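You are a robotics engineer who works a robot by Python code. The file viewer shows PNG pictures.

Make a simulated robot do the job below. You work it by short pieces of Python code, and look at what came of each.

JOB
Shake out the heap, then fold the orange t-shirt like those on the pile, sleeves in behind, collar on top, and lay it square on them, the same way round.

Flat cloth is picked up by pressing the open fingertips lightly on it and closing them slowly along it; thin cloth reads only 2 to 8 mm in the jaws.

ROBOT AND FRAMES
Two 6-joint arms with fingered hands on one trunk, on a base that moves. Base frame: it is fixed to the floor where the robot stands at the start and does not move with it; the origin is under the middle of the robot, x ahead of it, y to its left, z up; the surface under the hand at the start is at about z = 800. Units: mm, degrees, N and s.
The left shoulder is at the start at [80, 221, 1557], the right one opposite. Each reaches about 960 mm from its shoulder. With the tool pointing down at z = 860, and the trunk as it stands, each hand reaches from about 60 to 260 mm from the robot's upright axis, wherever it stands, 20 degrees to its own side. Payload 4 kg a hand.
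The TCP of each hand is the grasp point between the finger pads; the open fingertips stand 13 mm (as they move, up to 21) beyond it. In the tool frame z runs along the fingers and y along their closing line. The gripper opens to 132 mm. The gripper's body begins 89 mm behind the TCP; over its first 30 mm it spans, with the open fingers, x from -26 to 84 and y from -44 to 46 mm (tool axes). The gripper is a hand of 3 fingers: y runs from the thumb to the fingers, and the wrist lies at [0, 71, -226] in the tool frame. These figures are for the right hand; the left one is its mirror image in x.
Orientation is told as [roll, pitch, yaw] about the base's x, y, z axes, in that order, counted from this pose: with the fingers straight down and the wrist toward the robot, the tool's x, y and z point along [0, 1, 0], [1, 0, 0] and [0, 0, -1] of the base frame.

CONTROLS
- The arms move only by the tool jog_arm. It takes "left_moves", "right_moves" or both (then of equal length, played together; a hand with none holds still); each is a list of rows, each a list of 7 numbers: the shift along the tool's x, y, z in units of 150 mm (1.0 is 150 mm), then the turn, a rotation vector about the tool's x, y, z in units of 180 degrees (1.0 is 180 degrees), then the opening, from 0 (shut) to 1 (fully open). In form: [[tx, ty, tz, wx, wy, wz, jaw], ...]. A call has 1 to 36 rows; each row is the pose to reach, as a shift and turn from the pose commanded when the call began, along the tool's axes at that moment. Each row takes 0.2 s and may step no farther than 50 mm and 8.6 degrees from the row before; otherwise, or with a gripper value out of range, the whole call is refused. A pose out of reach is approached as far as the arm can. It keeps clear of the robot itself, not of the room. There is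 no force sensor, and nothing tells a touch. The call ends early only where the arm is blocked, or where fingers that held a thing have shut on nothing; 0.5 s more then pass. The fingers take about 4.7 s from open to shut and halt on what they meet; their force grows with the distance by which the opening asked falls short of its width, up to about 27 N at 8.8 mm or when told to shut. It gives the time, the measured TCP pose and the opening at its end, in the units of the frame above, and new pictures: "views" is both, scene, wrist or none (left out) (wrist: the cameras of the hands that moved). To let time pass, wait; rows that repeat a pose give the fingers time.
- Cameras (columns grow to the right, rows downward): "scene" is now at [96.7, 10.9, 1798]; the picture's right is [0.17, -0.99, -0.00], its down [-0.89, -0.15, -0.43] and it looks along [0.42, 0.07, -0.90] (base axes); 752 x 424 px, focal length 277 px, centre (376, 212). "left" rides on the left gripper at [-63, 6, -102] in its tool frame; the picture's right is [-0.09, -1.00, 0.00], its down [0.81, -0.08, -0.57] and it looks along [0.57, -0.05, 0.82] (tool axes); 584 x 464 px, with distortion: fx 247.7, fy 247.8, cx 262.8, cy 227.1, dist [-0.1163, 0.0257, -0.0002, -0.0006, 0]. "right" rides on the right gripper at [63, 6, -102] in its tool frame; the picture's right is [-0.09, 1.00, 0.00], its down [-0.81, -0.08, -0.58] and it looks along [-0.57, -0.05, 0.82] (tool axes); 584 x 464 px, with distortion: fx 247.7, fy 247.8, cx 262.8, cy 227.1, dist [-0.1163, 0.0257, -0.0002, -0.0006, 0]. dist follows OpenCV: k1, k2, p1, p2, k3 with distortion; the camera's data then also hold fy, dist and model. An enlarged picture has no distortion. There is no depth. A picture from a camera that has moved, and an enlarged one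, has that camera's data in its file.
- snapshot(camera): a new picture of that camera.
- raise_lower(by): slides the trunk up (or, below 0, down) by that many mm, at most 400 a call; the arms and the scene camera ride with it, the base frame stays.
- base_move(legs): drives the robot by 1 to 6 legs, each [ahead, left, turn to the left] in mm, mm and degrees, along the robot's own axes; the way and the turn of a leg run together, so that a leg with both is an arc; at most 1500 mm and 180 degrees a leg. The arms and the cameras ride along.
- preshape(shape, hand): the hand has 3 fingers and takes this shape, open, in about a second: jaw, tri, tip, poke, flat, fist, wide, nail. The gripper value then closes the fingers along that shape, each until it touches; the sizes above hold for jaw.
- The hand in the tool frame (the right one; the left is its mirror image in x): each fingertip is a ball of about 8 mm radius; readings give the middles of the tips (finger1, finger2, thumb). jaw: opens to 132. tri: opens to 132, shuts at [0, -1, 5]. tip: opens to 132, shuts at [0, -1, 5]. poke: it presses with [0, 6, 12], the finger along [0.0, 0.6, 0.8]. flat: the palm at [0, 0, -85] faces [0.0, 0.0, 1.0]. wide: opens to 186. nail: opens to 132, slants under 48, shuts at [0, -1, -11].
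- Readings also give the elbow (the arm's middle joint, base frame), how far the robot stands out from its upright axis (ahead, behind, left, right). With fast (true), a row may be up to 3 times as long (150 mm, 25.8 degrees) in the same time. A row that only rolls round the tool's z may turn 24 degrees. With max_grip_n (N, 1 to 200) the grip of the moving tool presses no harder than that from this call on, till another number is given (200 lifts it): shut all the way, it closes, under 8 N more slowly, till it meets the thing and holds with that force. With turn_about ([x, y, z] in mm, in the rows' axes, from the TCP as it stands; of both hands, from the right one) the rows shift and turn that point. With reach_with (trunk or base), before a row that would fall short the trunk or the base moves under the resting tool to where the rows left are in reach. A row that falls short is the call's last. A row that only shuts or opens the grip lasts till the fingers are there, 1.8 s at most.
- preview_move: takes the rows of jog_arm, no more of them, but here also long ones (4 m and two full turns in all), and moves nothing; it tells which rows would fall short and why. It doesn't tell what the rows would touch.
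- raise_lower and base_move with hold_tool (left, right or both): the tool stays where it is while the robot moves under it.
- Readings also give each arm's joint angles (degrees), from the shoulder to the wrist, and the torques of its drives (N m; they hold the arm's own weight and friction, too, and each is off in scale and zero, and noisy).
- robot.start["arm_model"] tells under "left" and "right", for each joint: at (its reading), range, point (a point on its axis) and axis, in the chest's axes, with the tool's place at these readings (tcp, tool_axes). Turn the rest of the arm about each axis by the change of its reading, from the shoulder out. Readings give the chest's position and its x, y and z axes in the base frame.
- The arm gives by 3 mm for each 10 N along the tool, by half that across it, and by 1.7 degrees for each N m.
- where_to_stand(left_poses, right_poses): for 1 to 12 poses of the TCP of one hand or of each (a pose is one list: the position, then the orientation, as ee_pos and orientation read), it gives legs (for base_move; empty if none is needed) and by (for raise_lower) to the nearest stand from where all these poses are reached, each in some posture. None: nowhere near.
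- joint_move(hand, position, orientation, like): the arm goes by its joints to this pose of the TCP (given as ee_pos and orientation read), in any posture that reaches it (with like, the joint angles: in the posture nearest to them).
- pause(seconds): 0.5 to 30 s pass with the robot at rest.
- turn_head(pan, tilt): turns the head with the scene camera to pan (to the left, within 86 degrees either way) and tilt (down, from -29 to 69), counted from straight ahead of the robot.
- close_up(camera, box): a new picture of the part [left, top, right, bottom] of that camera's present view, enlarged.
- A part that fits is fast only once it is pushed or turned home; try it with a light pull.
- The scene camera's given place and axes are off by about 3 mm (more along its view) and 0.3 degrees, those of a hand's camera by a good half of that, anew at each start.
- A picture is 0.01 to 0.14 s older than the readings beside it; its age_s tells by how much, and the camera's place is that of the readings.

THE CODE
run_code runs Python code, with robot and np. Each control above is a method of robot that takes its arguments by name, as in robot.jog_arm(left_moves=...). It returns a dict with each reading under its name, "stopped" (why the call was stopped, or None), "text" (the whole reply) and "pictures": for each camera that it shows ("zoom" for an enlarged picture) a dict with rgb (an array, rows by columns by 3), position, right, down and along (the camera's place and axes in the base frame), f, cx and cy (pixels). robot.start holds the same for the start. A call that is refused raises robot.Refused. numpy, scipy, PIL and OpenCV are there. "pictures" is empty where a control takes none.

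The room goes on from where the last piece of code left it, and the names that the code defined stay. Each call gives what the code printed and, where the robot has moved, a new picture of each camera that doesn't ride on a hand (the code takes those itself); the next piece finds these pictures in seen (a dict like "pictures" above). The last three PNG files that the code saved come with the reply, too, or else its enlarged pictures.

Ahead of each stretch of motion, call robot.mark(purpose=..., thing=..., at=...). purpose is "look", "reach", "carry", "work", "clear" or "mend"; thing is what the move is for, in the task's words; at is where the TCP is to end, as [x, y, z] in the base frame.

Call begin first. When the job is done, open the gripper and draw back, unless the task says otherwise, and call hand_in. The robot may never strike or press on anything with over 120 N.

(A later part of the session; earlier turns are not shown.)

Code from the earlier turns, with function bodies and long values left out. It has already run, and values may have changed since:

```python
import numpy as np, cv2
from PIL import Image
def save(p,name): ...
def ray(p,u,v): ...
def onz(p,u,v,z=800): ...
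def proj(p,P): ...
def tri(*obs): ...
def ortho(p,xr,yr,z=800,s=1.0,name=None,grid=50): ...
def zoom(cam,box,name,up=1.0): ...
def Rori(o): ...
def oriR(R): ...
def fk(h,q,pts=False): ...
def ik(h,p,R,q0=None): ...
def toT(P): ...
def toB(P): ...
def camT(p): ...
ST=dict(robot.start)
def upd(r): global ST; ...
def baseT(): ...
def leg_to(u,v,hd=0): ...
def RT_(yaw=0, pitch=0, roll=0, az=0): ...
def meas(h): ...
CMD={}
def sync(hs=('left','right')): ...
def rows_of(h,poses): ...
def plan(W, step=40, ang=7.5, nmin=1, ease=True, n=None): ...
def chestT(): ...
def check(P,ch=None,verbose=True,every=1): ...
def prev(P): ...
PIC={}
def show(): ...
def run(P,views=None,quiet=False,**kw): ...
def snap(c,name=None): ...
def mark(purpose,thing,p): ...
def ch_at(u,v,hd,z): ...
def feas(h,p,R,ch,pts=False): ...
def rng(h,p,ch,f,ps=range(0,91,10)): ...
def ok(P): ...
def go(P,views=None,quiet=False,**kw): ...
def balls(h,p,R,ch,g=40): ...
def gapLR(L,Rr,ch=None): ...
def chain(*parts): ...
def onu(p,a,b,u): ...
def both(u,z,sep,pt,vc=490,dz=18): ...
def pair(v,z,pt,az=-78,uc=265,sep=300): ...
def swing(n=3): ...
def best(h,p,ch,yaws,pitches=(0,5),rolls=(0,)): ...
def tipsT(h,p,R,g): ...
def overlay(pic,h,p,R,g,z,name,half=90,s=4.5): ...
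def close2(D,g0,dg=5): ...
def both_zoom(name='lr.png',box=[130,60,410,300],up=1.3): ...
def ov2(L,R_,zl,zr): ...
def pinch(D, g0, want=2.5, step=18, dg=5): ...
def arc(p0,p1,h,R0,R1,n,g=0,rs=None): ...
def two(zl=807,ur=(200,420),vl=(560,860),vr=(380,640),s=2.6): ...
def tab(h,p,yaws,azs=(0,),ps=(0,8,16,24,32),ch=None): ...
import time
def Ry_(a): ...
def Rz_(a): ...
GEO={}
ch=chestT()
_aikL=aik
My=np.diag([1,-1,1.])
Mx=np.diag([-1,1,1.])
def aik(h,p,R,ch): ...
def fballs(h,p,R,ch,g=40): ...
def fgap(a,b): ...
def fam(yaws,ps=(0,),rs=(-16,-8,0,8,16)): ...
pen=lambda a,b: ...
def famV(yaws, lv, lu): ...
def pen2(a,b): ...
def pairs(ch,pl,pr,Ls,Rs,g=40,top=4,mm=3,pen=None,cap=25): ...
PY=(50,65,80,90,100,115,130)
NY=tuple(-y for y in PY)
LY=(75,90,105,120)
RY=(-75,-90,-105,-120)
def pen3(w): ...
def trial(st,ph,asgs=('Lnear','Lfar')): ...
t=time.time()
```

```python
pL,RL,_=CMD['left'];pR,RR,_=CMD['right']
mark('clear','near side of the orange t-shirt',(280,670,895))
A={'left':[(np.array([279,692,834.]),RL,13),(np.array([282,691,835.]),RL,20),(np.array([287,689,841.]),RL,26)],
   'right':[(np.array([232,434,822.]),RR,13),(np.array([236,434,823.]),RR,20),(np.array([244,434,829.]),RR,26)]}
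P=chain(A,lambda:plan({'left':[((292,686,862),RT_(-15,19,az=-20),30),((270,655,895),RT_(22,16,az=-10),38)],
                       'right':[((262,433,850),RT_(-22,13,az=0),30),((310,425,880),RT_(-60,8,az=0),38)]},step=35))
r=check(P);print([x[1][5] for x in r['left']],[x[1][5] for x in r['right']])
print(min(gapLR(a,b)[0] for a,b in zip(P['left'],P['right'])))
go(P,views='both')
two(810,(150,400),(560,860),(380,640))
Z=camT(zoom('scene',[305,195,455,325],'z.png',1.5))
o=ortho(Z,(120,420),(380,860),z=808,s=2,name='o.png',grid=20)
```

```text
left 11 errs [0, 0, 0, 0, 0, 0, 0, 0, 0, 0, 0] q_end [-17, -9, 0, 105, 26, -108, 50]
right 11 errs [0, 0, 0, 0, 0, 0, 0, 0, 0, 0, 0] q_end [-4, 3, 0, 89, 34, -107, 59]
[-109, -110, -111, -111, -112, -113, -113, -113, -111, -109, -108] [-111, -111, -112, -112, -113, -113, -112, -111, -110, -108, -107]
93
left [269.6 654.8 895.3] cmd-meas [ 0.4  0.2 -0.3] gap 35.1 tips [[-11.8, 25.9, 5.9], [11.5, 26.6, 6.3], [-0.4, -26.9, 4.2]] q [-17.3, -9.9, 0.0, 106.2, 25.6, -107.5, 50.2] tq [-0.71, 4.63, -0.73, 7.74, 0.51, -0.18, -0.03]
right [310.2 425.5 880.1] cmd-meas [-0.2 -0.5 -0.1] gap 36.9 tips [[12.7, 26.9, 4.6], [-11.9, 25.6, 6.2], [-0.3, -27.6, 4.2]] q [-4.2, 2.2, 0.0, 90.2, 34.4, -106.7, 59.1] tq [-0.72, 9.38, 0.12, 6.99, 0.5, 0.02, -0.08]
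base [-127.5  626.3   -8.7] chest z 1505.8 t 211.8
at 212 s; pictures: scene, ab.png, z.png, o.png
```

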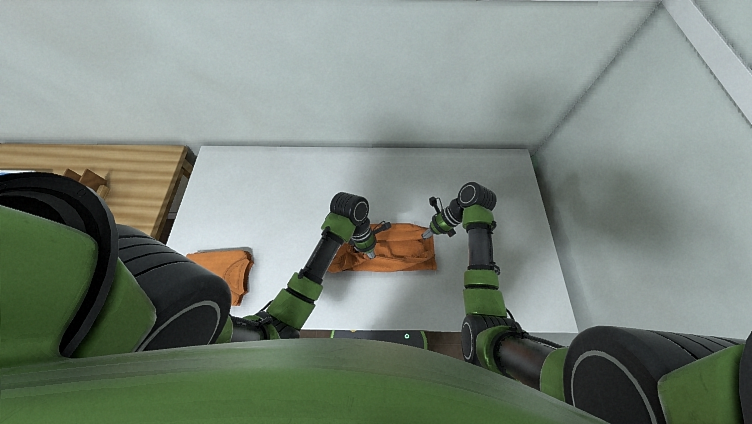

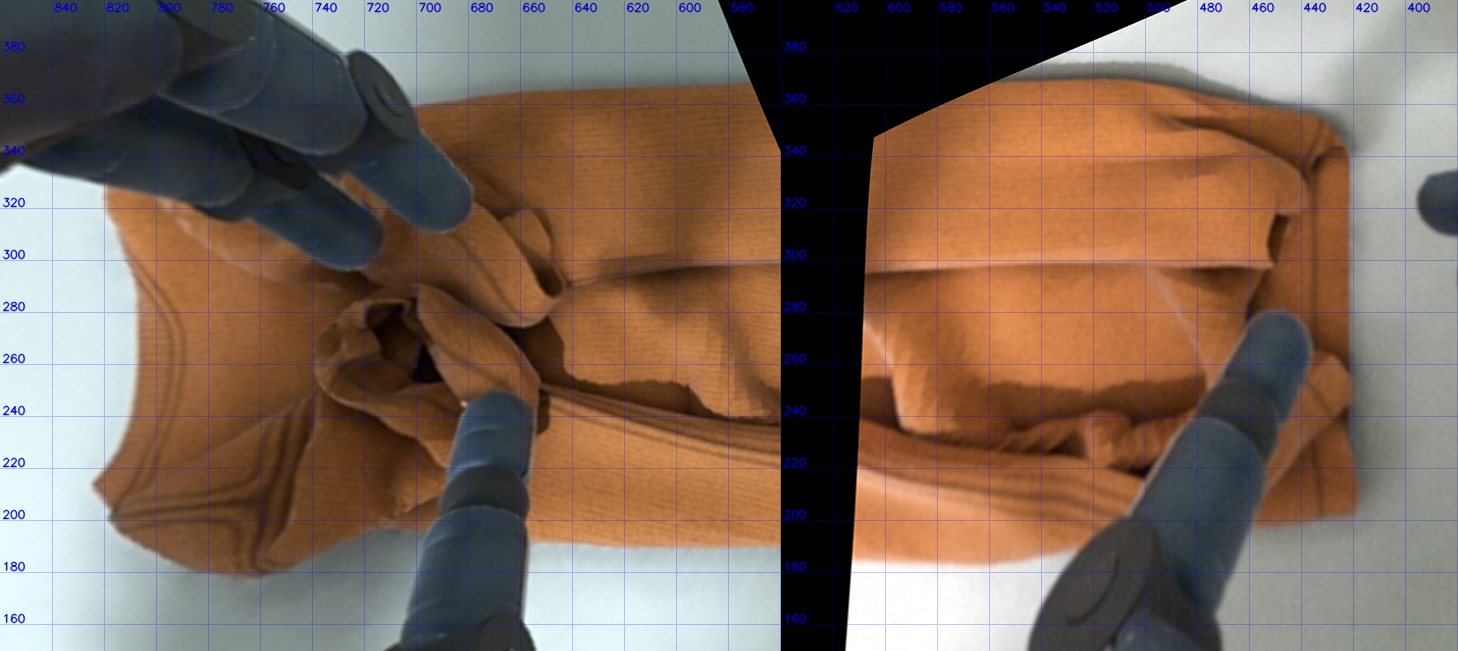

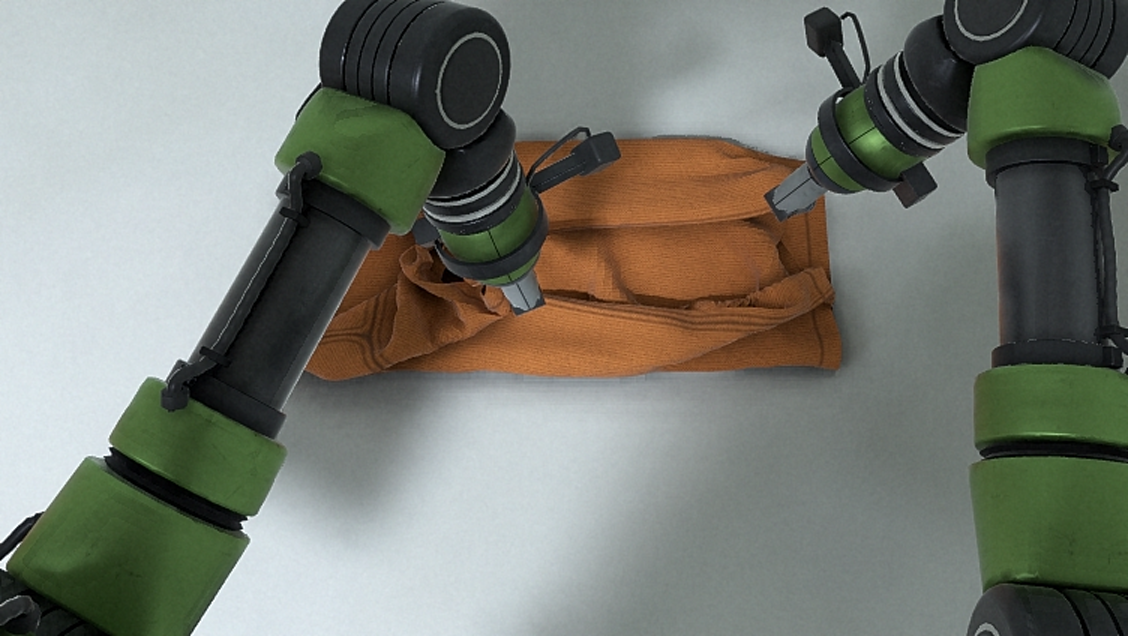

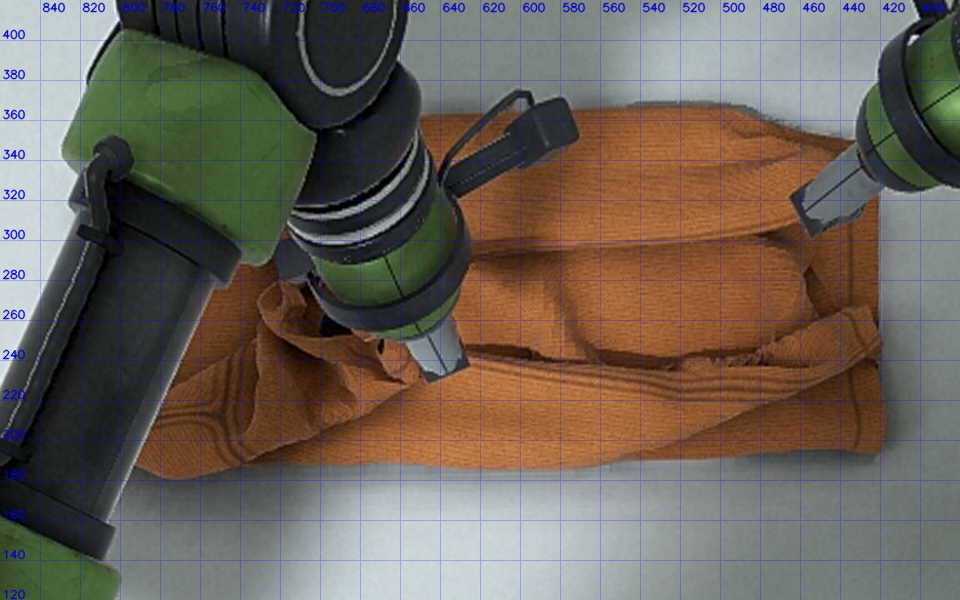

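```python
c=chestT()
pl=(211,432,815);pr=(335,434,815)
r=pairs(c,pl,pr,famV((80,90,100,110,120),(2,),(-10,-7,-4,0)),famV((-70,-80,-90,-100,-110),(3,),(0,4,7,10)),g=42,pen=pen2,top=8,cap=25)
for x in r[0]: print(x)
RLh=RT_(90,2,-8,90);RRh=RT_(-90,3,8,90)
P=plan({'left':[((225,560,893),RT_(58,8,az=-10),40),((207,455,872),RT_(86,2,-8,90),40),((209,433,850),RLh,40)],
        'right':[((335,425,880),RT_(-80,3,6,90),42),((338,430,866),RRh,44),((336,434,850),RRh,44)]},step=40)
print(len(P['left']),[round(fgap(fballs('left',a[0],a[1],c,a[2]),fballs('right',b[0],b[1],c,b[2]))) for a,b in zip(P['left'],P['right'])])
print([gapLR(a,b) for a,b in zip(P['left'][-2:],P['right'][-2:])])
print(robot.preview_move(left_moves=rows_of('left',P['left']),right_moves=rows_of('right',P['right']))['text'])
```

```text
(8.0, 26, (110, 2, -4, 90), (-90, 3, 10, 90))
(np.float64(7.279529977845485), 25, (100, 2, -7, 90), (-90, 3, 10, 90))
(np.float64(7.195290405642012), 25, (100, 2, -10, 90), (-90, 3, 7, 90))
(7.0, 27, (90, 2, -10, 90), (-90, 3, 10, 90))
(np.float64(6.057216848599477), 21, (90, 2, -7, 90), (-90, 3, 10, 90))
(np.float64(5.977965684655739), 21, (90, 2, -10, 90), (-90, 3, 7, 90))
(5.800000000000001, 26, (110, 2, -4, 90), (-80, 3, 10, 90))
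(np.float64(5.732951760202166), 20, (110, 2, -4, 90), (-90, 3, 7, 90))
10 [104, 95, 86, 78, 70, 57, 45, 34, 27, 20]
[(27, 'cam', 'palm', 0, 0), (21, 'wrist', 'fore', 0, 0)]
every row is in reach
left fingertips at the last pose, as now bent (base frame): [[493.0, 277.0, 846.0], [470.0, 270.0, 843.0], [501.0, 224.0, 844.0]]
right fingertips at the last pose, as now bent (base frame): [[628.0, 275.0, 842.0], [606.0, 267.0, 845.0], [598.0, 322.0, 848.0]]
at 212 s; pictures: scene
```

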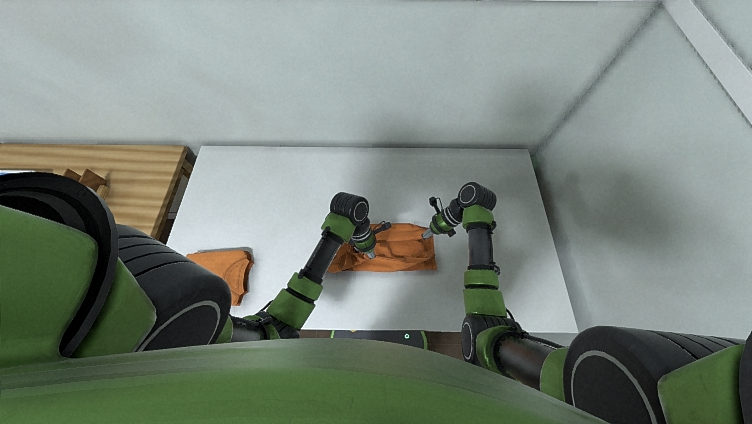

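```python
RLh=RT_(98,2,-7,90);RRh=RT_(-90,3,9,90)
mark('reach','hem of the orange t-shirt',(211,433,815))
P=plan({'left':[((225,560,893),RT_(60,8,az=-10),40),((206,455,872),RT_(92,2,-7,90),40),((209,433,850),RLh,40)],
        'right':[((335,425,880),RT_(-80,3,6,90),42),((339,430,866),RRh,44),((337,434,850),RRh,44)]},step=40)
print([round(fgap(fballs('left',a[0],a[1],c,a[2]),fballs('right',b[0],b[1],c,b[2]))) for a,b in zip(P['left'],P['right'])])
go(P,views='both')
ov2(((211,433,815),RLh,40),((335,434,815),RRh,44),806,806)
Z=camT(zoom('scene',[305,195,455,325],'z.png',1.5))
o=ortho(Z,(120,420),(380,860),z=808,s=2,name='o.png',grid=20)
```

```text
[103, 95, 87, 79, 73, 65, 55, 46, 38, 32, 21]
left [208.2 433.7 849.6] cmd-meas [ 0.8 -0.7  0.4] gap 36.9 tips [[-12.2, 27.8, 6.0], [11.9, 28.1, 5.0], [-0.4, -28.0, 4.3]] q [-52.4, 0.8, 0.0, 86.2, 10.4, -48.5, 152.1] tq [0.06, 8.32, -0.16, 8.4, 0.3, 0.39, -0.06]
right [337.3 434.3 850.6] cmd-meas [-0.3 -0.3 -0.6] gap 42.3 tips [[12.0, 30.5, 4.1], [-12.6, 28.6, 5.6], [-0.3, -30.9, 4.6]] q [-3.4, 12.7, 0.0, 70.5, 42.0, -95.5, 87.2] tq [-0.4, 11.21, 0.12, 6.22, 0.54, -0.15, -0.03]
base [-127.5  626.3   -8.7] chest z 1505.8 t 215.3
at 215 s; pictures: scene, ab.png, z.png, o.png
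```

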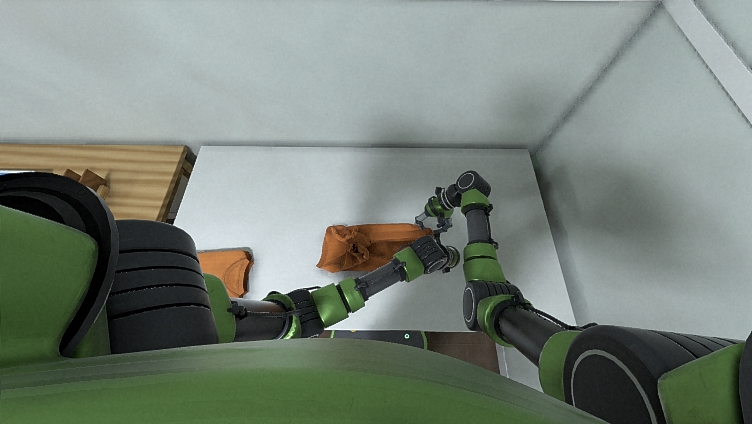

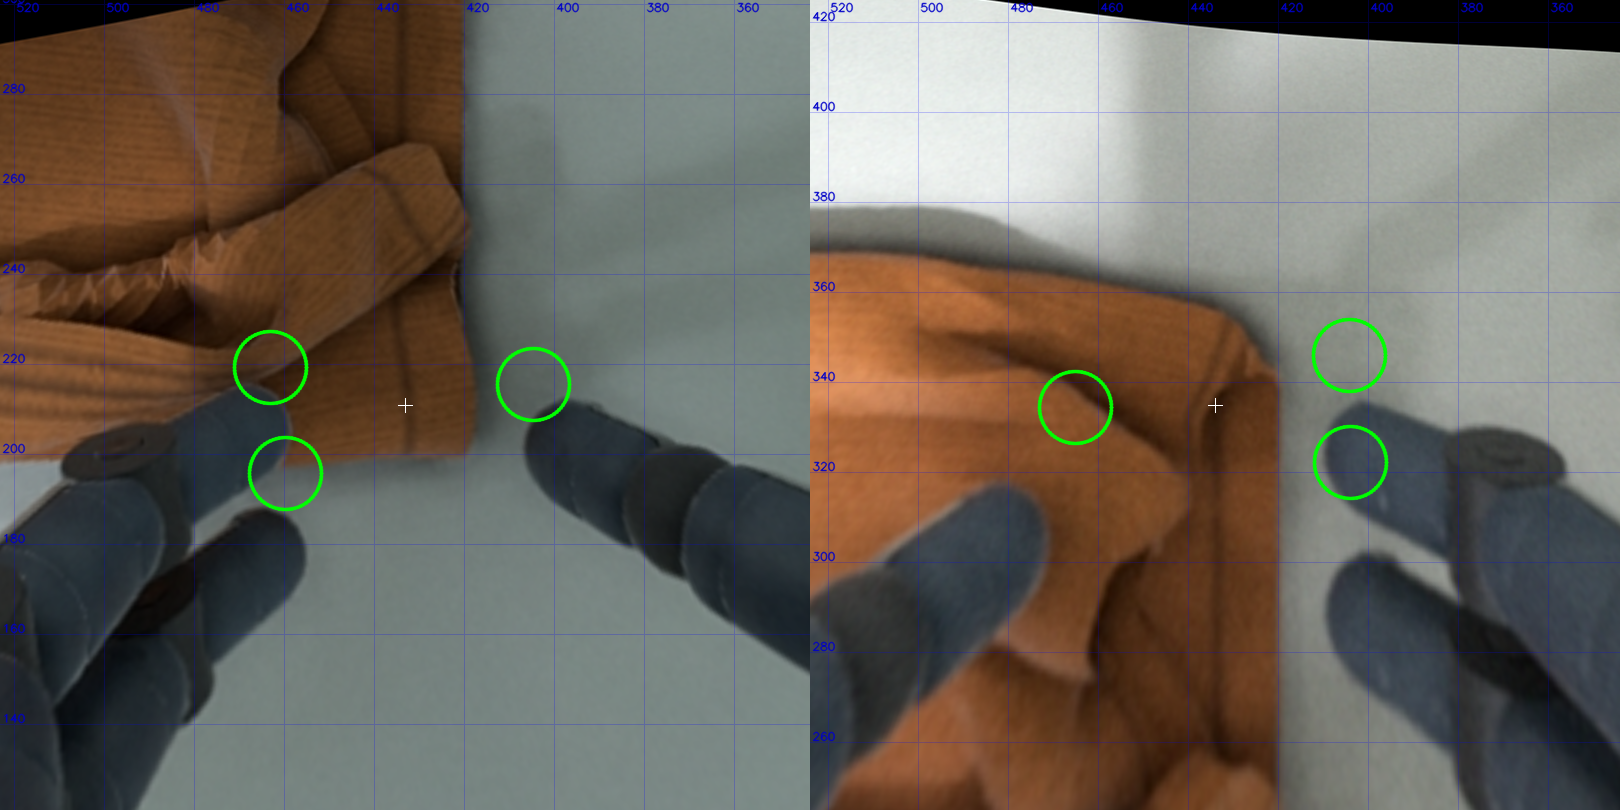

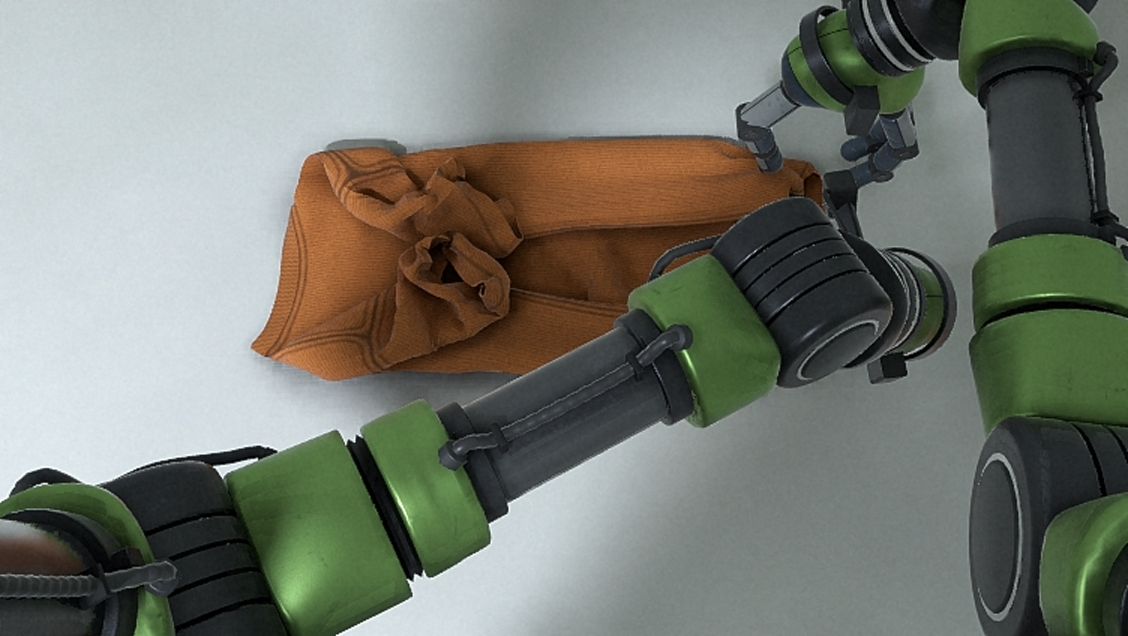

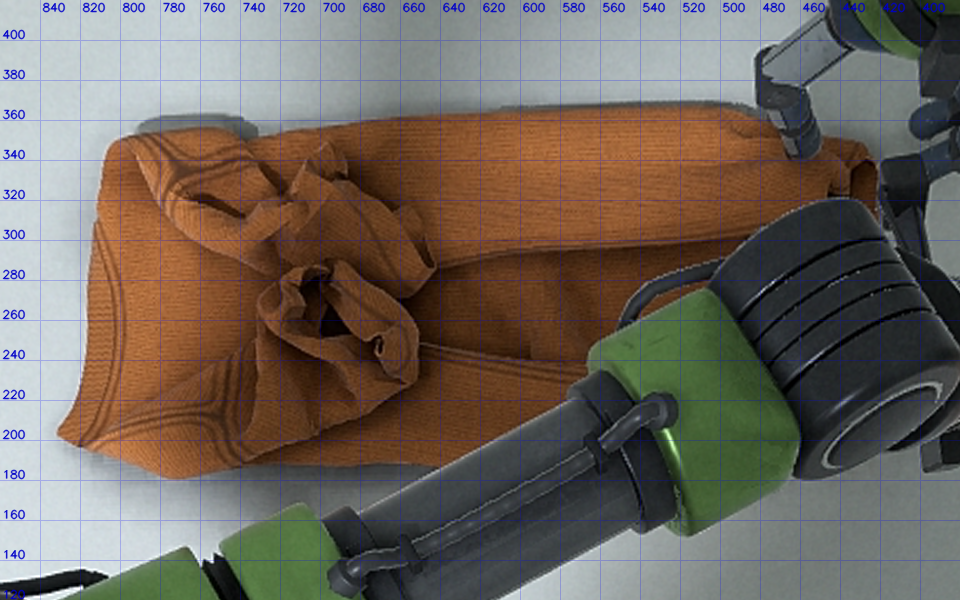

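```python
def zfor(h,R,g,outer,zc=807.6):
    t=tipsT(h,np.zeros(3),R,g);z=t[2][2] if outer=='thumb' else min(t[0][2],t[1][2]);return zc-z
def tipz(h):
    p,R=meas(h);return [round(float((p+R@np.array(t))[2]),1) for t in ST[h+'_fingertips']]
def edge_close(D,g0,dg=5,dz=0):
    # D: hand -> (uv,R,outer,zc); the outer tip stays on the table while the hand closes
    gs=list(np.arange(g0-dg,0,-dg))+[0,0]
    return {h:[(np.array([*uv,zfor(h,R,max(g,6),o,zc)]),R,float(g)) for g in gs] for h,(uv,R,o,zc) in D.items()}
RLh=RT_(98,5,-7,90);RRh=RT_(-90,6,9,90)
DL=((216,433),RLh,'thumb',806.5);DR=((338,435),RRh,'fingers',806.5)
W={'left':[((*DL[0],zfor('left',RLh,42,'thumb',806.5)),RLh,42)],'right':[((*DR[0],zfor('right',RRh,42,'fingers',806.5)),RRh,42)]}
print(W['left'][0][0],W['right'][0][0],gapLR(W['left'][0],W['right'][0]))
go(plan(W,step=16))
print(tipz('left'),tipz('right'))
```

```text
(216, 433, np.float64(812.5226908513182)) (338, 435, np.float64(816.3350380565327)) (20, 'cam', 'palm', 0, 0)
left [215.6 431.4 816.8] cmd-meas [ 0.4  1.6 -4.3] gap 39.6 tips [[-12.6, 28.4, 6.1], [11.9, 28.1, 5.0], [0.2, -27.3, 3.8]] q [-52.6, 4.2, 0.0, 76.8, 8.6, -44.7, 152.3] tq [-0.69, 5.63, -0.4, 3.8, 0.3, -0.25, 0.0]
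right [337.8 435.3 818.8] cmd-meas [ 0.2 -0.3 -2.5] gap 42.3 tips [[12.1, 28.7, 4.9], [-12.6, 28.6, 5.6], [-0.3, -30.9, 4.6]] q [-2.1, 14.9, 0.0, 61.0, 44.4, -91.0, 81.3] tq [-1.36, 10.86, 0.09, 5.19, 0.47, 0.29, -0.26]
base [-127.5  626.3   -8.7] chest z 1506.1 t 216.4
[814.3, 812.0, 811.3] [809.3, 812.3, 817.4]
at 216 s; pictures: scene
```

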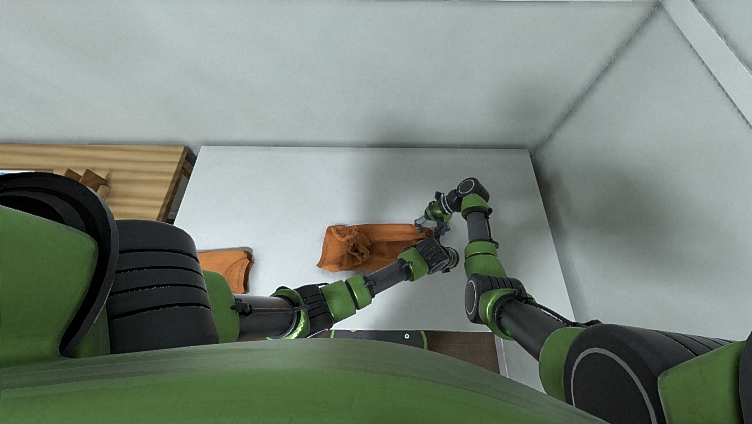

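```python
RLh=RT_(98,8,-7,90)
gs=[38,33,28,23,18,13,8,3,0,0]
P={'left':[(np.array([216,433.,z]),RLh,g) for z,g in zip(np.linspace(813.3,814,10),gs)],
   'right':[(np.array([338,435.,z]),RRh,g) for z,g in zip(np.linspace(816.3,814.8,10),gs)]}
go(P,views='wrist')
print(tipz('left'),tipz('right'))
both_zoom('lr.png')
```

```text
left [216.  433.6 814.1] cmd-meas [ 0.  -0.6 -0.1] gap 9.3 tips [[-12.2, 8.6, 2.5], [11.7, 8.0, 3.2], [0.3, -6.4, -0.6]] q [-53.2, 5.7, 0.0, 75.2, 6.4, -47.4, 153.9] tq [-0.92, 8.8, -0.76, 7.09, 0.21, 0.54, -0.02]
right [337.5 435.9 815.8] cmd-meas [ 0.5 -0.9 -1. ] gap 10.2 tips [[11.9, 8.9, 4.3], [-11.9, 9.9, 3.0], [-0.1, -7.2, 1.4]] q [-2.1, 14.9, 0.0, 60.6, 44.5, -90.9, 81.0] tq [-0.68, 11.89, 0.26, 5.67, 0.53, -0.13, -0.01]
base [-127.5  626.3   -8.7] chest z 1505.8 t 220.7
[814.4, 810.3, 813.9] [808.8, 813.6, 815.2]
at 221 s; pictures: scene, lr.png
```

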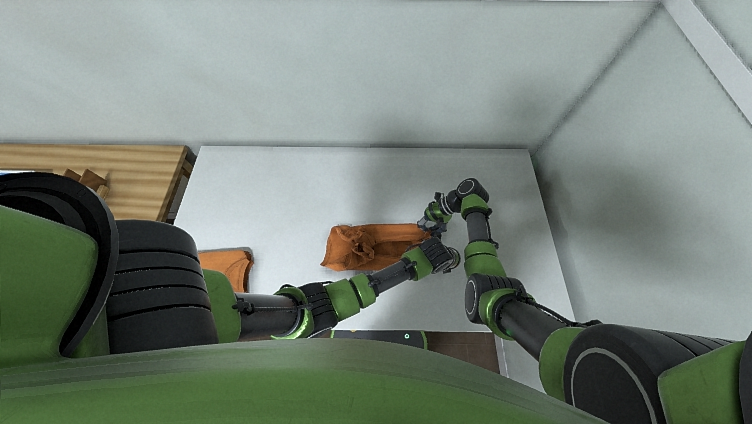

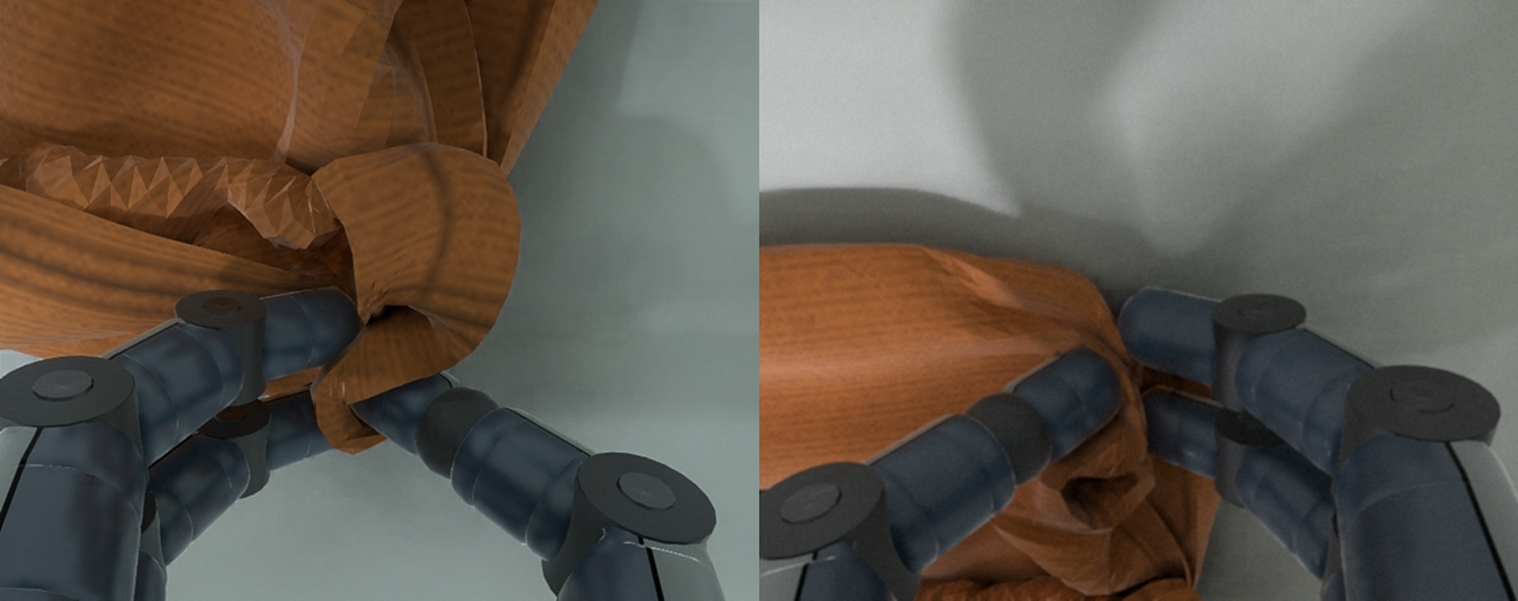

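```python
Z=camT(zoom('scene',[305,195,455,325],'z.png',1.5))
o=ortho(Z,(120,420),(380,860),z=806,s=2,name='o.png',grid=20)
c=chestT()
def rep(P,c=None):
    c=c or chestT();A=[fballs('left',a[0],a[1],c,a[2]) for a in P['left']];B=[fballs('right',a[0],a[1],c,a[2]) for a in P['right']]
    print('n',len(A),'gap',[round(fgap(a,b)) for a,b in zip(A,B)]);print(' marginL',[round(a[2]) for a in A]);print(' marginR',[round(a[2]) for a in B])
pL,RL,_=CMD['left'];pR,RR,_=CMD['right']
for le in(-10,-20,-30):
  for re in(0,-10,-20):
    a=fballs('left',(207,745,838),RT_(98,le,-10,90),c,8);b=fballs('right',(336,745,838),RT_(-90,re,4,90),c,8)
    print(le,re,round(fgap(a,b)),round(a[2]),round(b[2]),b[3].round())
```

```text
-10 0 27 37 28 [-41.  25.   0.  50.  41. -61. 108.]
-10 -10 22 37 22 [-45.  30.   0.  44.  30. -62. 116.]
-10 -20 21 37 7 [-48.  38.   0.  29.  20. -59. 122.]
-20 0 35 29 28 [-41.  25.   0.  50.  41. -61. 108.]
-20 -10 27 29 22 [-45.  30.   0.  44.  30. -62. 116.]
-20 -20 22 29 7 [-48.  38.   0.  29.  20. -59. 122.]
-30 0 45 19 28 [-41.  25.   0.  50.  41. -61. 108.]
-30 -10 34 19 22 [-45.  30.   0.  44.  30. -62. 116.]
-30 -20 25 19 7 [-48.  38.   0.  29.  20. -59. 122.]
at 222 s; pictures: z.png, o.png
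```

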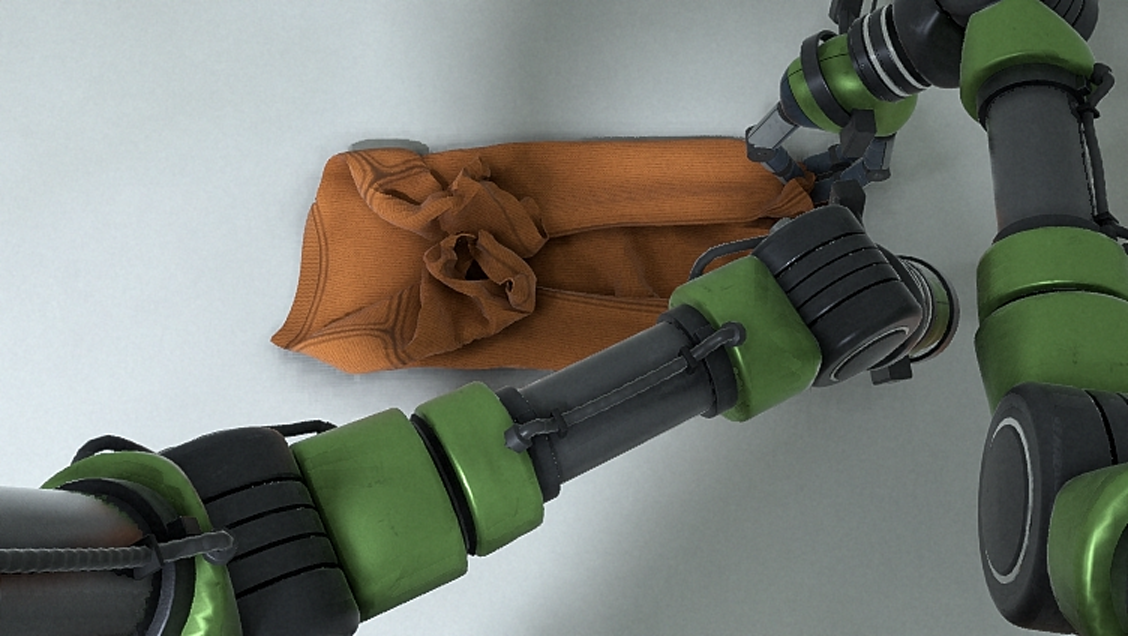

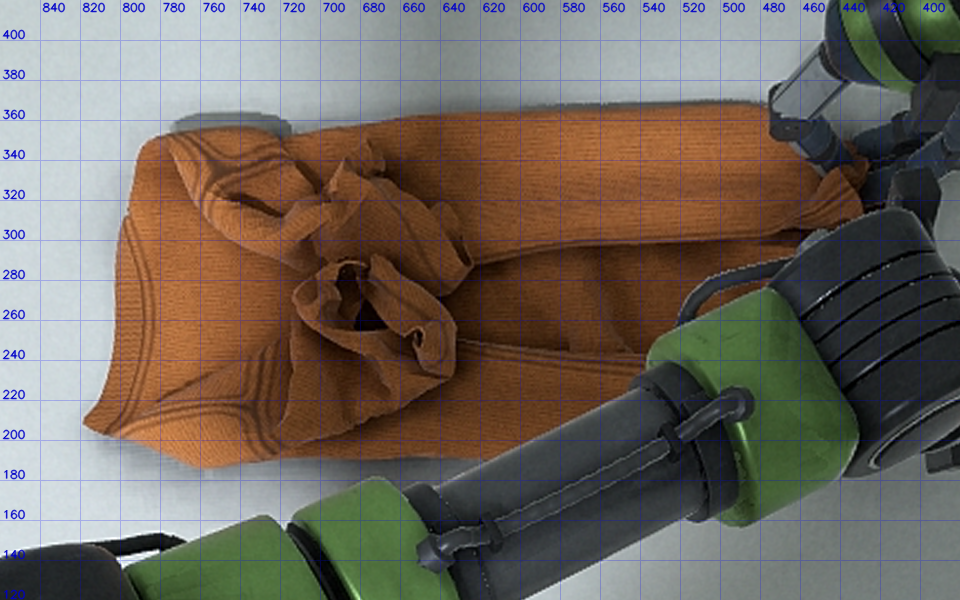

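```python
mark('work','hem of the orange t-shirt',(272,714,842))
P=plan({'left':[((215,436,838),RT_(98,8,-8,90),0),((213,472,905),RT_(98,6,-9,90),0),((211,570,951),RT_(98,-4,-10,90),0),((209,670,914),RT_(98,-15,-10,90),0),((209,714,843),RT_(98,-22,-9,90),0)],
        'right':[((339,437,838),RT_(-90,6,9,90),0),((339,472,905),RT_(-90,6,9,90),0),((338,570,951),RT_(-90,2,8,90),0),((337,670,914),RT_(-90,-5,6,90),0),((337,714,843),RT_(-90,-11,5,90),0)]},step=32)
rep(P)
go(P,views='both')
Image.fromarray(np.hstack([PIC['left']['rgb'],PIC['right']['rgb']])).save('lr.png')
Z=camT(zoom('scene',[305,195,455,325],'z.png',1.5))
o=ortho(Z,(120,420),(480,860),z=812,s=2.4,name='o.png',grid=20)
```

```text
n 13 gap [9, 8, 15, 28, 29, 30, 31, 31, 30, 30, 28, 27, 26]
 marginL [18, 18, 19, 21, 25, 30, 26, 25, 27, 30, 36, 36, 34]
 marginR [22, 19, 16, 16, 16, 18, 20, 24, 29, 33, 39, 34, 28]
left hand would fall short: row 12, 13 (row 12: the arm would meet the robot's body; short by 9.0 mm and 1.0 degrees; the last pose is in reach with the trunk moved by 50.0 mm; with reach_with the robot looks for a place from which the rows are in reach)
left fingertips at the last pose, as now bent (base frame): [[397.0, 523.0, 838.0], [377.0, 510.0, 836.0], [392.0, 506.0, 845.0]]
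right fingertips at the last pose, as now bent (base frame): [[523.0, 552.0, 840.0], [501.0, 544.0, 842.0], [506.0, 564.0, 841.0]]
Traceback (most recent call last):
  File "code135", line 5, in <module>
    go(P,views='both')
    ~~^^^^^^^^^^^^^^^^
  File "code21", line 12, in go
    if not ok(P): raise RuntimeError('not in reach')
                  ^^^^^^^^^^^^^^^^^^^^^^^^^^^^^^^^^^
RuntimeError: not in reach
at 222 s; pictures: scene
```

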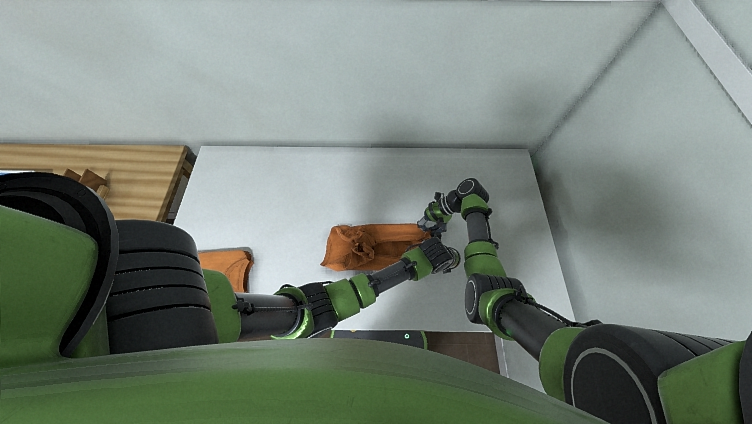

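```python
def prev(P):
    n=len(next(iter(P.values())));k=max(1,int(np.ceil(n/36)))
    t=robot.preview_move(**{h+'_moves':rows_of(h,P[h][::-1][::k][::-1]) for h in P})['text']
    return ' / '.join(l[:150] for l in t.split('\n') if 'fingertips' not in l)
def foldP(Le,Re,ve=714,ze=843):
    Lm=(np.array((98,-4,-10))+np.array(Le))/2;Rm=(np.array((-90,2,8))+np.array(Re))/2
    return plan({'left':[((214,436,838),RT_(98,5,-9,90),0),((212,472,905),RT_(98,2,-10,90),0),((211,570,951),RT_(98,-4,-10,90),0),((209,670,914),RT_(*Lm,90),0),((209,ve,ze),RT_(*Le,90),0)],
        'right':[((339,437,838),RT_(-90,6,9,90),0),((339,472,905),RT_(-90,6,9,90),0),((338,570,951),RT_(-90,2,8,90),0),((337,670,914),RT_(*Rm,90),0),((337,ve,ze),RT_(*Re,90),0)]},step=32)
for Le,Re in[((98,-22,-9),(-90,-11,5)),((98,-10,-9),(-90,-5,8)),((98,-22,0),(-90,-8,12)),((85,-15,-4),(-90,-8,12)),((98,0,-4),(-90,0,10)),((110,-10,0),(-90,-5,8))]:
    P=foldP(Le,Re);a=fballs('left',*P['left'][-1][:2],c,8);b=fballs('right',*P['right'][-1][:2],c,8)
    print(Le,Re,round(fgap(a,b)),a[3].round(),prev(P))
```

```text
(98, -22, -9) (-90, -11, 5) 26 [ 18. -26.   0. 100.  65. -81.  70.] left hand would fall short: row 12, 13 (row 12: the arm would meet the robot's body; short by 7.0 mm and 1.0 degrees; the last pose is in reach with t
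(98, -10, -9) (-90, -5, 8) 29 [  6. -28.   0. 106.  53. -69.  82.] every row is in reach
(98, -22, 0) (-90, -8, 12) 27 [ 17. -22.   0.  98.  62. -86.  80.] every row is in reach
(85, -15, -4) (-90, -8, 12) 24 [ 11. -23.   0. 102.  55. -86.  73.] every row is in reach
(98, 0, -4) (-90, 0, 10) 22 [ -4. -26.   0. 108.  40. -67.  99.] every row is in reach
(110, -10, 0) (-90, -5, 8) 22 [  5. -26.   0. 105.  50. -68. 100.] every row is in reach
at 222 s; pictures: scene
```

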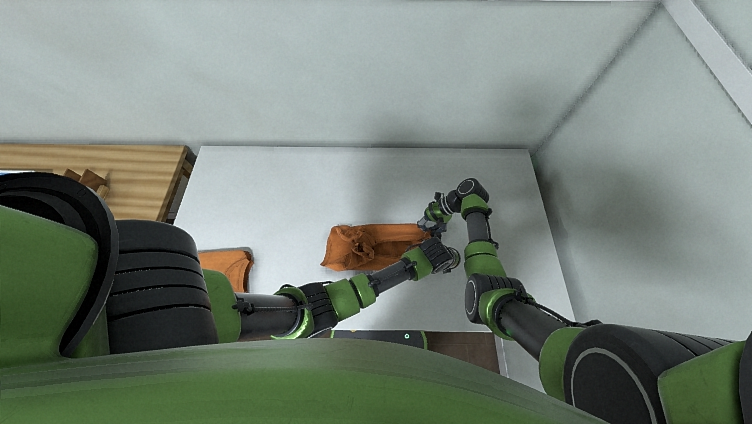

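```python
P=plan({'left':[((215,436,838),RT_(98,2,-8,90),0),((212,472,905),RT_(98,-1,-9,90),0),((211,570,951),RT_(98,-4,-9,90),0),((209,670,914),RT_(98,-10,-6,90),0),((209,714,843),RT_(98,-15,-4,90),0)],
        'right':[((339,437,838),RT_(-90,6,9,90),0),((339,472,905),RT_(-90,6,9,90),0),((338,570,951),RT_(-90,2,9,90),0),((337,670,914),RT_(-90,-3,10,90),0),((337,714,843),RT_(-90,-7,10,90),0)]},step=32)
rep(P)
go(P,views='both')
Image.fromarray(np.hstack([PIC['left']['rgb'],PIC['right']['rgb']])).save('lr.png')
Z=camT(zoom('scene',[305,195,455,325],'z.png',1.5))
o=ortho(Z,(120,420),(480,860),z=812,s=2.4,name='o.png',grid=20)
```

```text
n 13 gap [23, 27, 30, 32, 32, 31, 31, 30, 29, 28, 27, 26, 25]
 marginL [21, 22, 23, 25, 28, 30, 26, 25, 26, 29, 34, 39, 38]
 marginR [23, 19, 17, 16, 16, 17, 20, 23, 27, 32, 37, 30, 23]
left [208.9 714.2 842.4] cmd-meas [ 0.1 -0.2  0.6] gap 5.7 tips [[-12.2, 6.8, 4.0], [12.4, 7.8, 4.5], [-0.5, -6.0, 2.4]] q [10.9, -25.8, 0.0, 103.5, 56.9, -76.7, 81.4] tq [-0.09, -0.64, -0.83, 7.08, 0.79, -0.3, 0.04]
right [336.7 714.4 843.2] cmd-meas [ 0.3 -0.4 -0.2] gap 5.1 tips [[12.4, 7.1, 4.0], [-12.6, 7.8, 3.9], [0.2, -5.6, 0.5]] q [-39.7, 28.2, 0.0, 47.7, 35.5, -68.8, 113.4] tq [-0.46, 16.07, 0.28, 6.52, 0.32, 0.03, -0.07]
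base [-127.5  626.3   -8.7] chest z 1505.8 t 226.3
at 227 s; pictures: scene, lr.png, z.png, o.png
```

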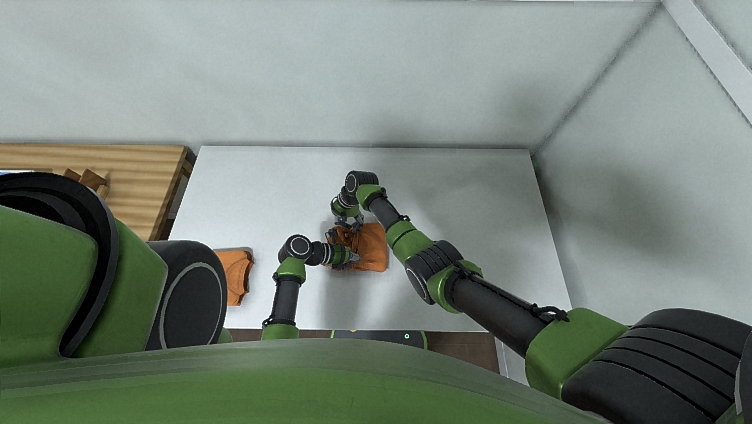

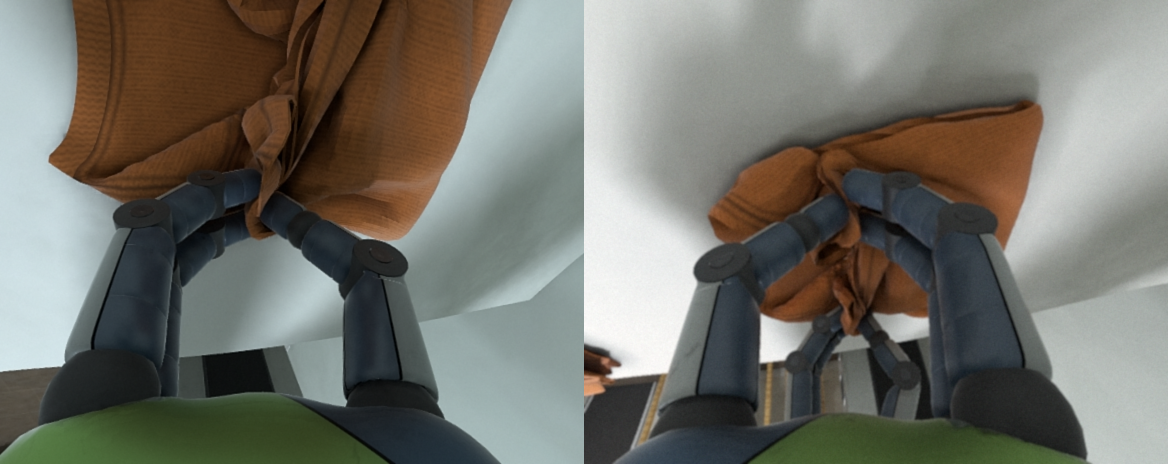

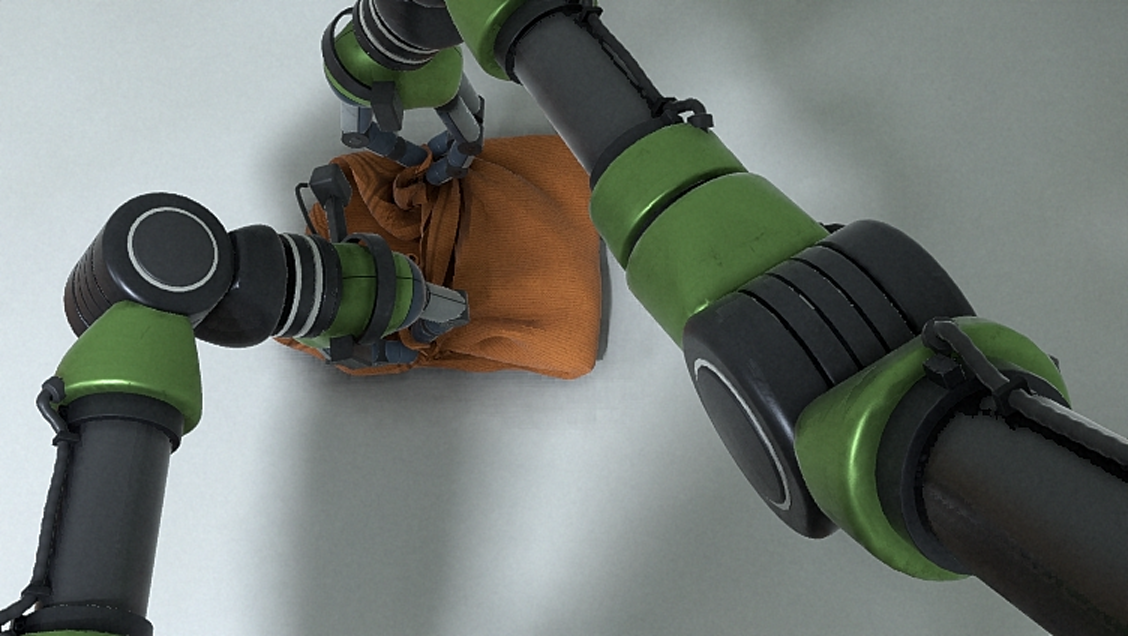

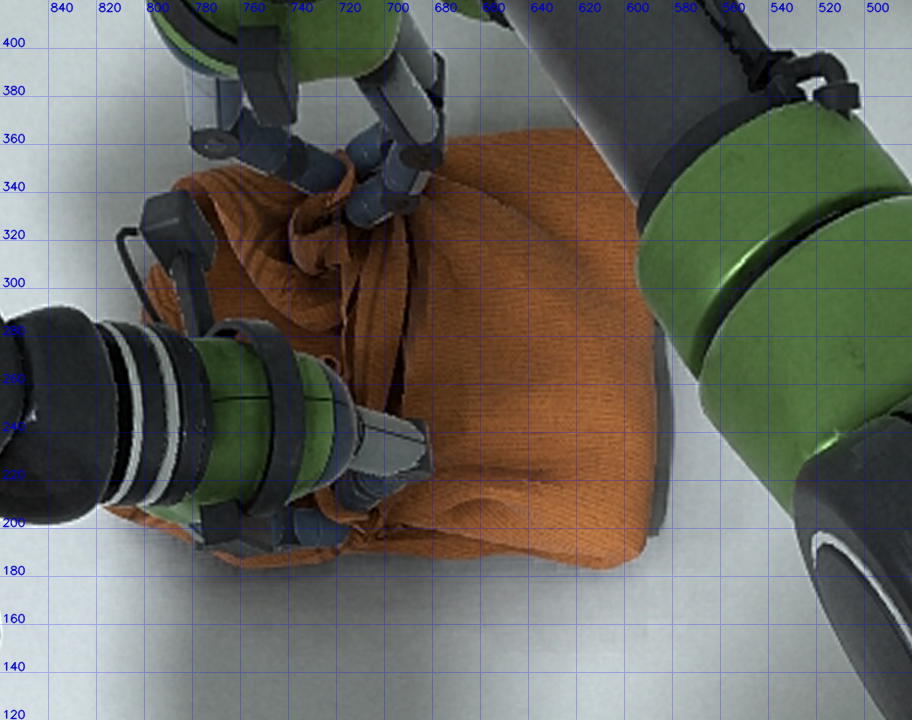

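```python
def elbow_ok(h,p,R,ch):
    q,o,(S,E,W)=aik(h,p,R,ch);e=ch[1].T@(E-ch[0]);y=abs(e[1]) if (e[1]>0)==(h=='left') else -abs(e[1])
    return round(y),round(e[0])
PH={'hold':((209,714,843),RT_(98,-15,-4,90),(337,714,843),RT_(-90,-7,10,90),6),
    'open':((200,772,823),RT_(120,-20,0,120),(337,774,823),RT_(-90,-20,6,90),50),
    'shut':((200,772,820),RT_(120,-26,0,120),(337,774,820),RT_(-90,-26,6,90),10),
    'lift':((200,740,1000),RT_(115,-5,-10,90),(337,740,1000),RT_(-90,-5,8,90),10),
    'way':((150,1000,1060),RT_(115,0,-10,90),(287,1000,1060),RT_(-90,0,8,90),10),
    'over':((85,1265,1040),RT_(118,10,-10,90),(222,1268,1040),RT_(-90,10,6,90),10),
    'mid':((88,1170,970),RT_(112,25,-10,90),(225,1173,970),RT_(-90,25,6,90),10),
    'lay':((91,1095,858),RT_(105,38,-8,90),(228,1098,858),RT_(-90,38,6,90),10)}
def evalst(st):
    c=ch_at(*st);s=''
    for k,(pl,Rl,pr,Rr,g) in PH.items():
        a=fballs('left',pl,Rl,c,g);b=fballs('right',pr,Rr,c,g);e=elbow_ok('left',pl,Rl,c)
        s+=' %s g%d m%d,%d%s;'%(k,fgap(a,b),a[2],b[2],' ELB%s'%(e,) if e[0]<200 and e[1]<20 else '')
    print(st,s)
for z in(1506,1570):
  for st in[(-150,800,10),(-150,850,10),(-150,800,25),(-150,850,25),(-170,880,25),(-150,830,40),(-170,880,40),(-130,780,35)]:
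    evalst((*st,z))
print(robot.start['text'][:1500] if 'text' in robot.start else robot.start.keys())
```

```text
(-150, 800, 10, 1506)  hold g25 m61,26; open g45 m53,36; shut g49 m51,36; lift g29 m20,8; way g49 m4,24; over g47 m-8,25; mid g42 m13,44 ELB(139, -80); lay g33 m32,36;
(-150, 850, 10, 1506)  hold g25 m56,22; open g45 m48,33; shut g49 m55,33; lift g10 m13,4; way g49 m3,20; over g47 m-4,23; mid g42 m11,44 ELB(180, -121); lay g33 m34,44;
(-150, 800, 25, 1506)  hold g25 m52,22; open g45 m57,33; shut g49 m56,33; lift g15 m26,5; way g49 m11,21; over g47 m-2,18; mid g42 m18,38; lay g33 m39,49;
(-150, 850, 25, 1506)  hold g25 m46,18; open g45 m50,30; shut g49 m51,31; lift g-5 m20,0; way g49 m11,17; over g47 m1,17; mid g42 m16,40; lay g33 m40,55;
(-170, 880, 25, 1506)  hold g25 m38,16; open g45 m47,29; shut g49 m46,30; lift g-14 m19,-1; way g49 m14,15; over g47 m5,20; mid g42 m18,44; lay g33 m43,56;
(-150, 830, 40, 1506)  hold g25 m37,15; open g45 m43,29; shut g49 m45,30; lift g-16 m29,-2; way g49 m20,17; over g47 m3,14; mid g42 m24,37; lay g33 m45,54;
(-170, 880, 40, 1506)  hold g24 m24,12; open g45 m38,26; shut g49 m36,28; lift g-42 m26,-6; way g49 m23,12; over g47 m8,17; mid g42 m25,40; lay g33 m44,51;
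(-130, 780, 35, 1506)  hold g25 m48,22; open g45 m53,33; shut g49 m54,33; lift g13 m31,4; way g49 m15,21; over g47 m-2,12; mid g42 m22,32; lay g33 m40,55;
(-150, 800, 10, 1570)  hold g25 m46,36; open g45 m50,31; shut g49 m46,26; lift g48 m23,17; way g49 m13,32; over g47 m0,14; mid g42 m24,38 ELB(140, -79); lay g33 m35,6;
(-150, 850, 10, 1570)  hold g25 m40,32; open g45 m46,36; shut g49 m42,32; lift g35 m16,12; way g49 m13,28; over g47 m4,30 ELB(146, 9); mid g42 m22,48 ELB(181, -117); lay g33 m37,21;
(-150, 800, 25, 1570)  hold g25 m34,32; open g45 m41,44; shut g49 m37,42; lift g39 m30,13; way g49 m20,30; over g47 m5,24; mid g42 m29,51; lay g33 m44,28;
(-150, 850, 25, 1570)  hold g25 m27,28; open g45 m36,41; shut g49 m33,42; lift g19 m23,9; way g49 m20,26; over g47 m10,23 ELB(197, 17); mid g42 m27,52; lay g33 m45,36;
(-170, 880, 25, 1570)  hold g25 m13,26; open g45 m28,40; shut g49 m25,41; lift g6 m22,6; way g49 m23,23; over g47 m14,26; mid g42 m28,55; lay g33 m46,37;
(-150, 830, 40, 1570)  hold g25 m13,25; open g45 m27,40; shut g49 m23,41; lift g5 m34,6; way g49 m28,26; over g47 m11,18; mid g42 m34,49; lay g33 m53,44;
(-170, 880, 40, 1570)  hold g25 m-5,21; open g45 m12,37; shut g49 m7,39; lift g-28 m31,1; way g49 m31,21; over g47 m16,22; mid g42 m35,51; lay g33 m50,46;
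(-130, 780, 35, 1570)  hold g25 m32,31; open g45 m39,44; shut g49 m35,44; lift g38 m36,13; way g49 m23,27; over g47 m5,17; mid g42 m32,44; lay g33 m47,36;
clock: 0.0
left_ee_pos: [601.2, 221.3, 941.7]
left_orientation: [0.0, 0.1, 0.0]
left_finger_gap: 132.0
left_shape: jaw
left_fingertips: [[-11.9, 74.0, 4.7], [11.3, 74.4, 5.4], [-0.2, -74.3, 4.1]]
left_joint angles: [0.0, 39.0, 0.0, 37.1, 0.0, -115.9, 0.0]
left_joint torques: [-0.4, 18.62, -0.36, 6.67, 0.06, -0.62, 0.05]
left_elbow: [345.0, 221.0, 1289.0]
right_ee_pos: [584.4, -91.1, 942.5]
right_orientation: [0.0, 0.0, 0.2]
right_finger_gap: 132.0
right_shape: jaw
right_fingertips: [[11.4, 74.4, 5.0], [-11.9, 73.3, 4.8], [-0.3, -74.5, 4.1]]
right_joint angles: [-12.8, 38.0, 0.0, 38.9, 8.9, -115.8, 13.7]
right_joint torques: [-0.75, 18.66, 0.15, 6.07, 0.1, -0.5, -0.05]
right_elbow: [334.0, -163.0, 1285.0]
trunk travel left (down, up): [-809.0, 31.0]
robot x, y, heading: [3.2, -3.4, 0.2]
stands out: [730.0, 290.0, 290.0, 310.0]
chest position: [5.5, 0.6, 1556.7]
chest axes: [[1.0, 0.0, -0.0035], [0.0, 1.0, -0.0004], [0.0035, 0.0004, 1.0]]
head pan, tilt: [9.6, 64.6]
at 227 s; pictures: none, as the robot has not moved
```

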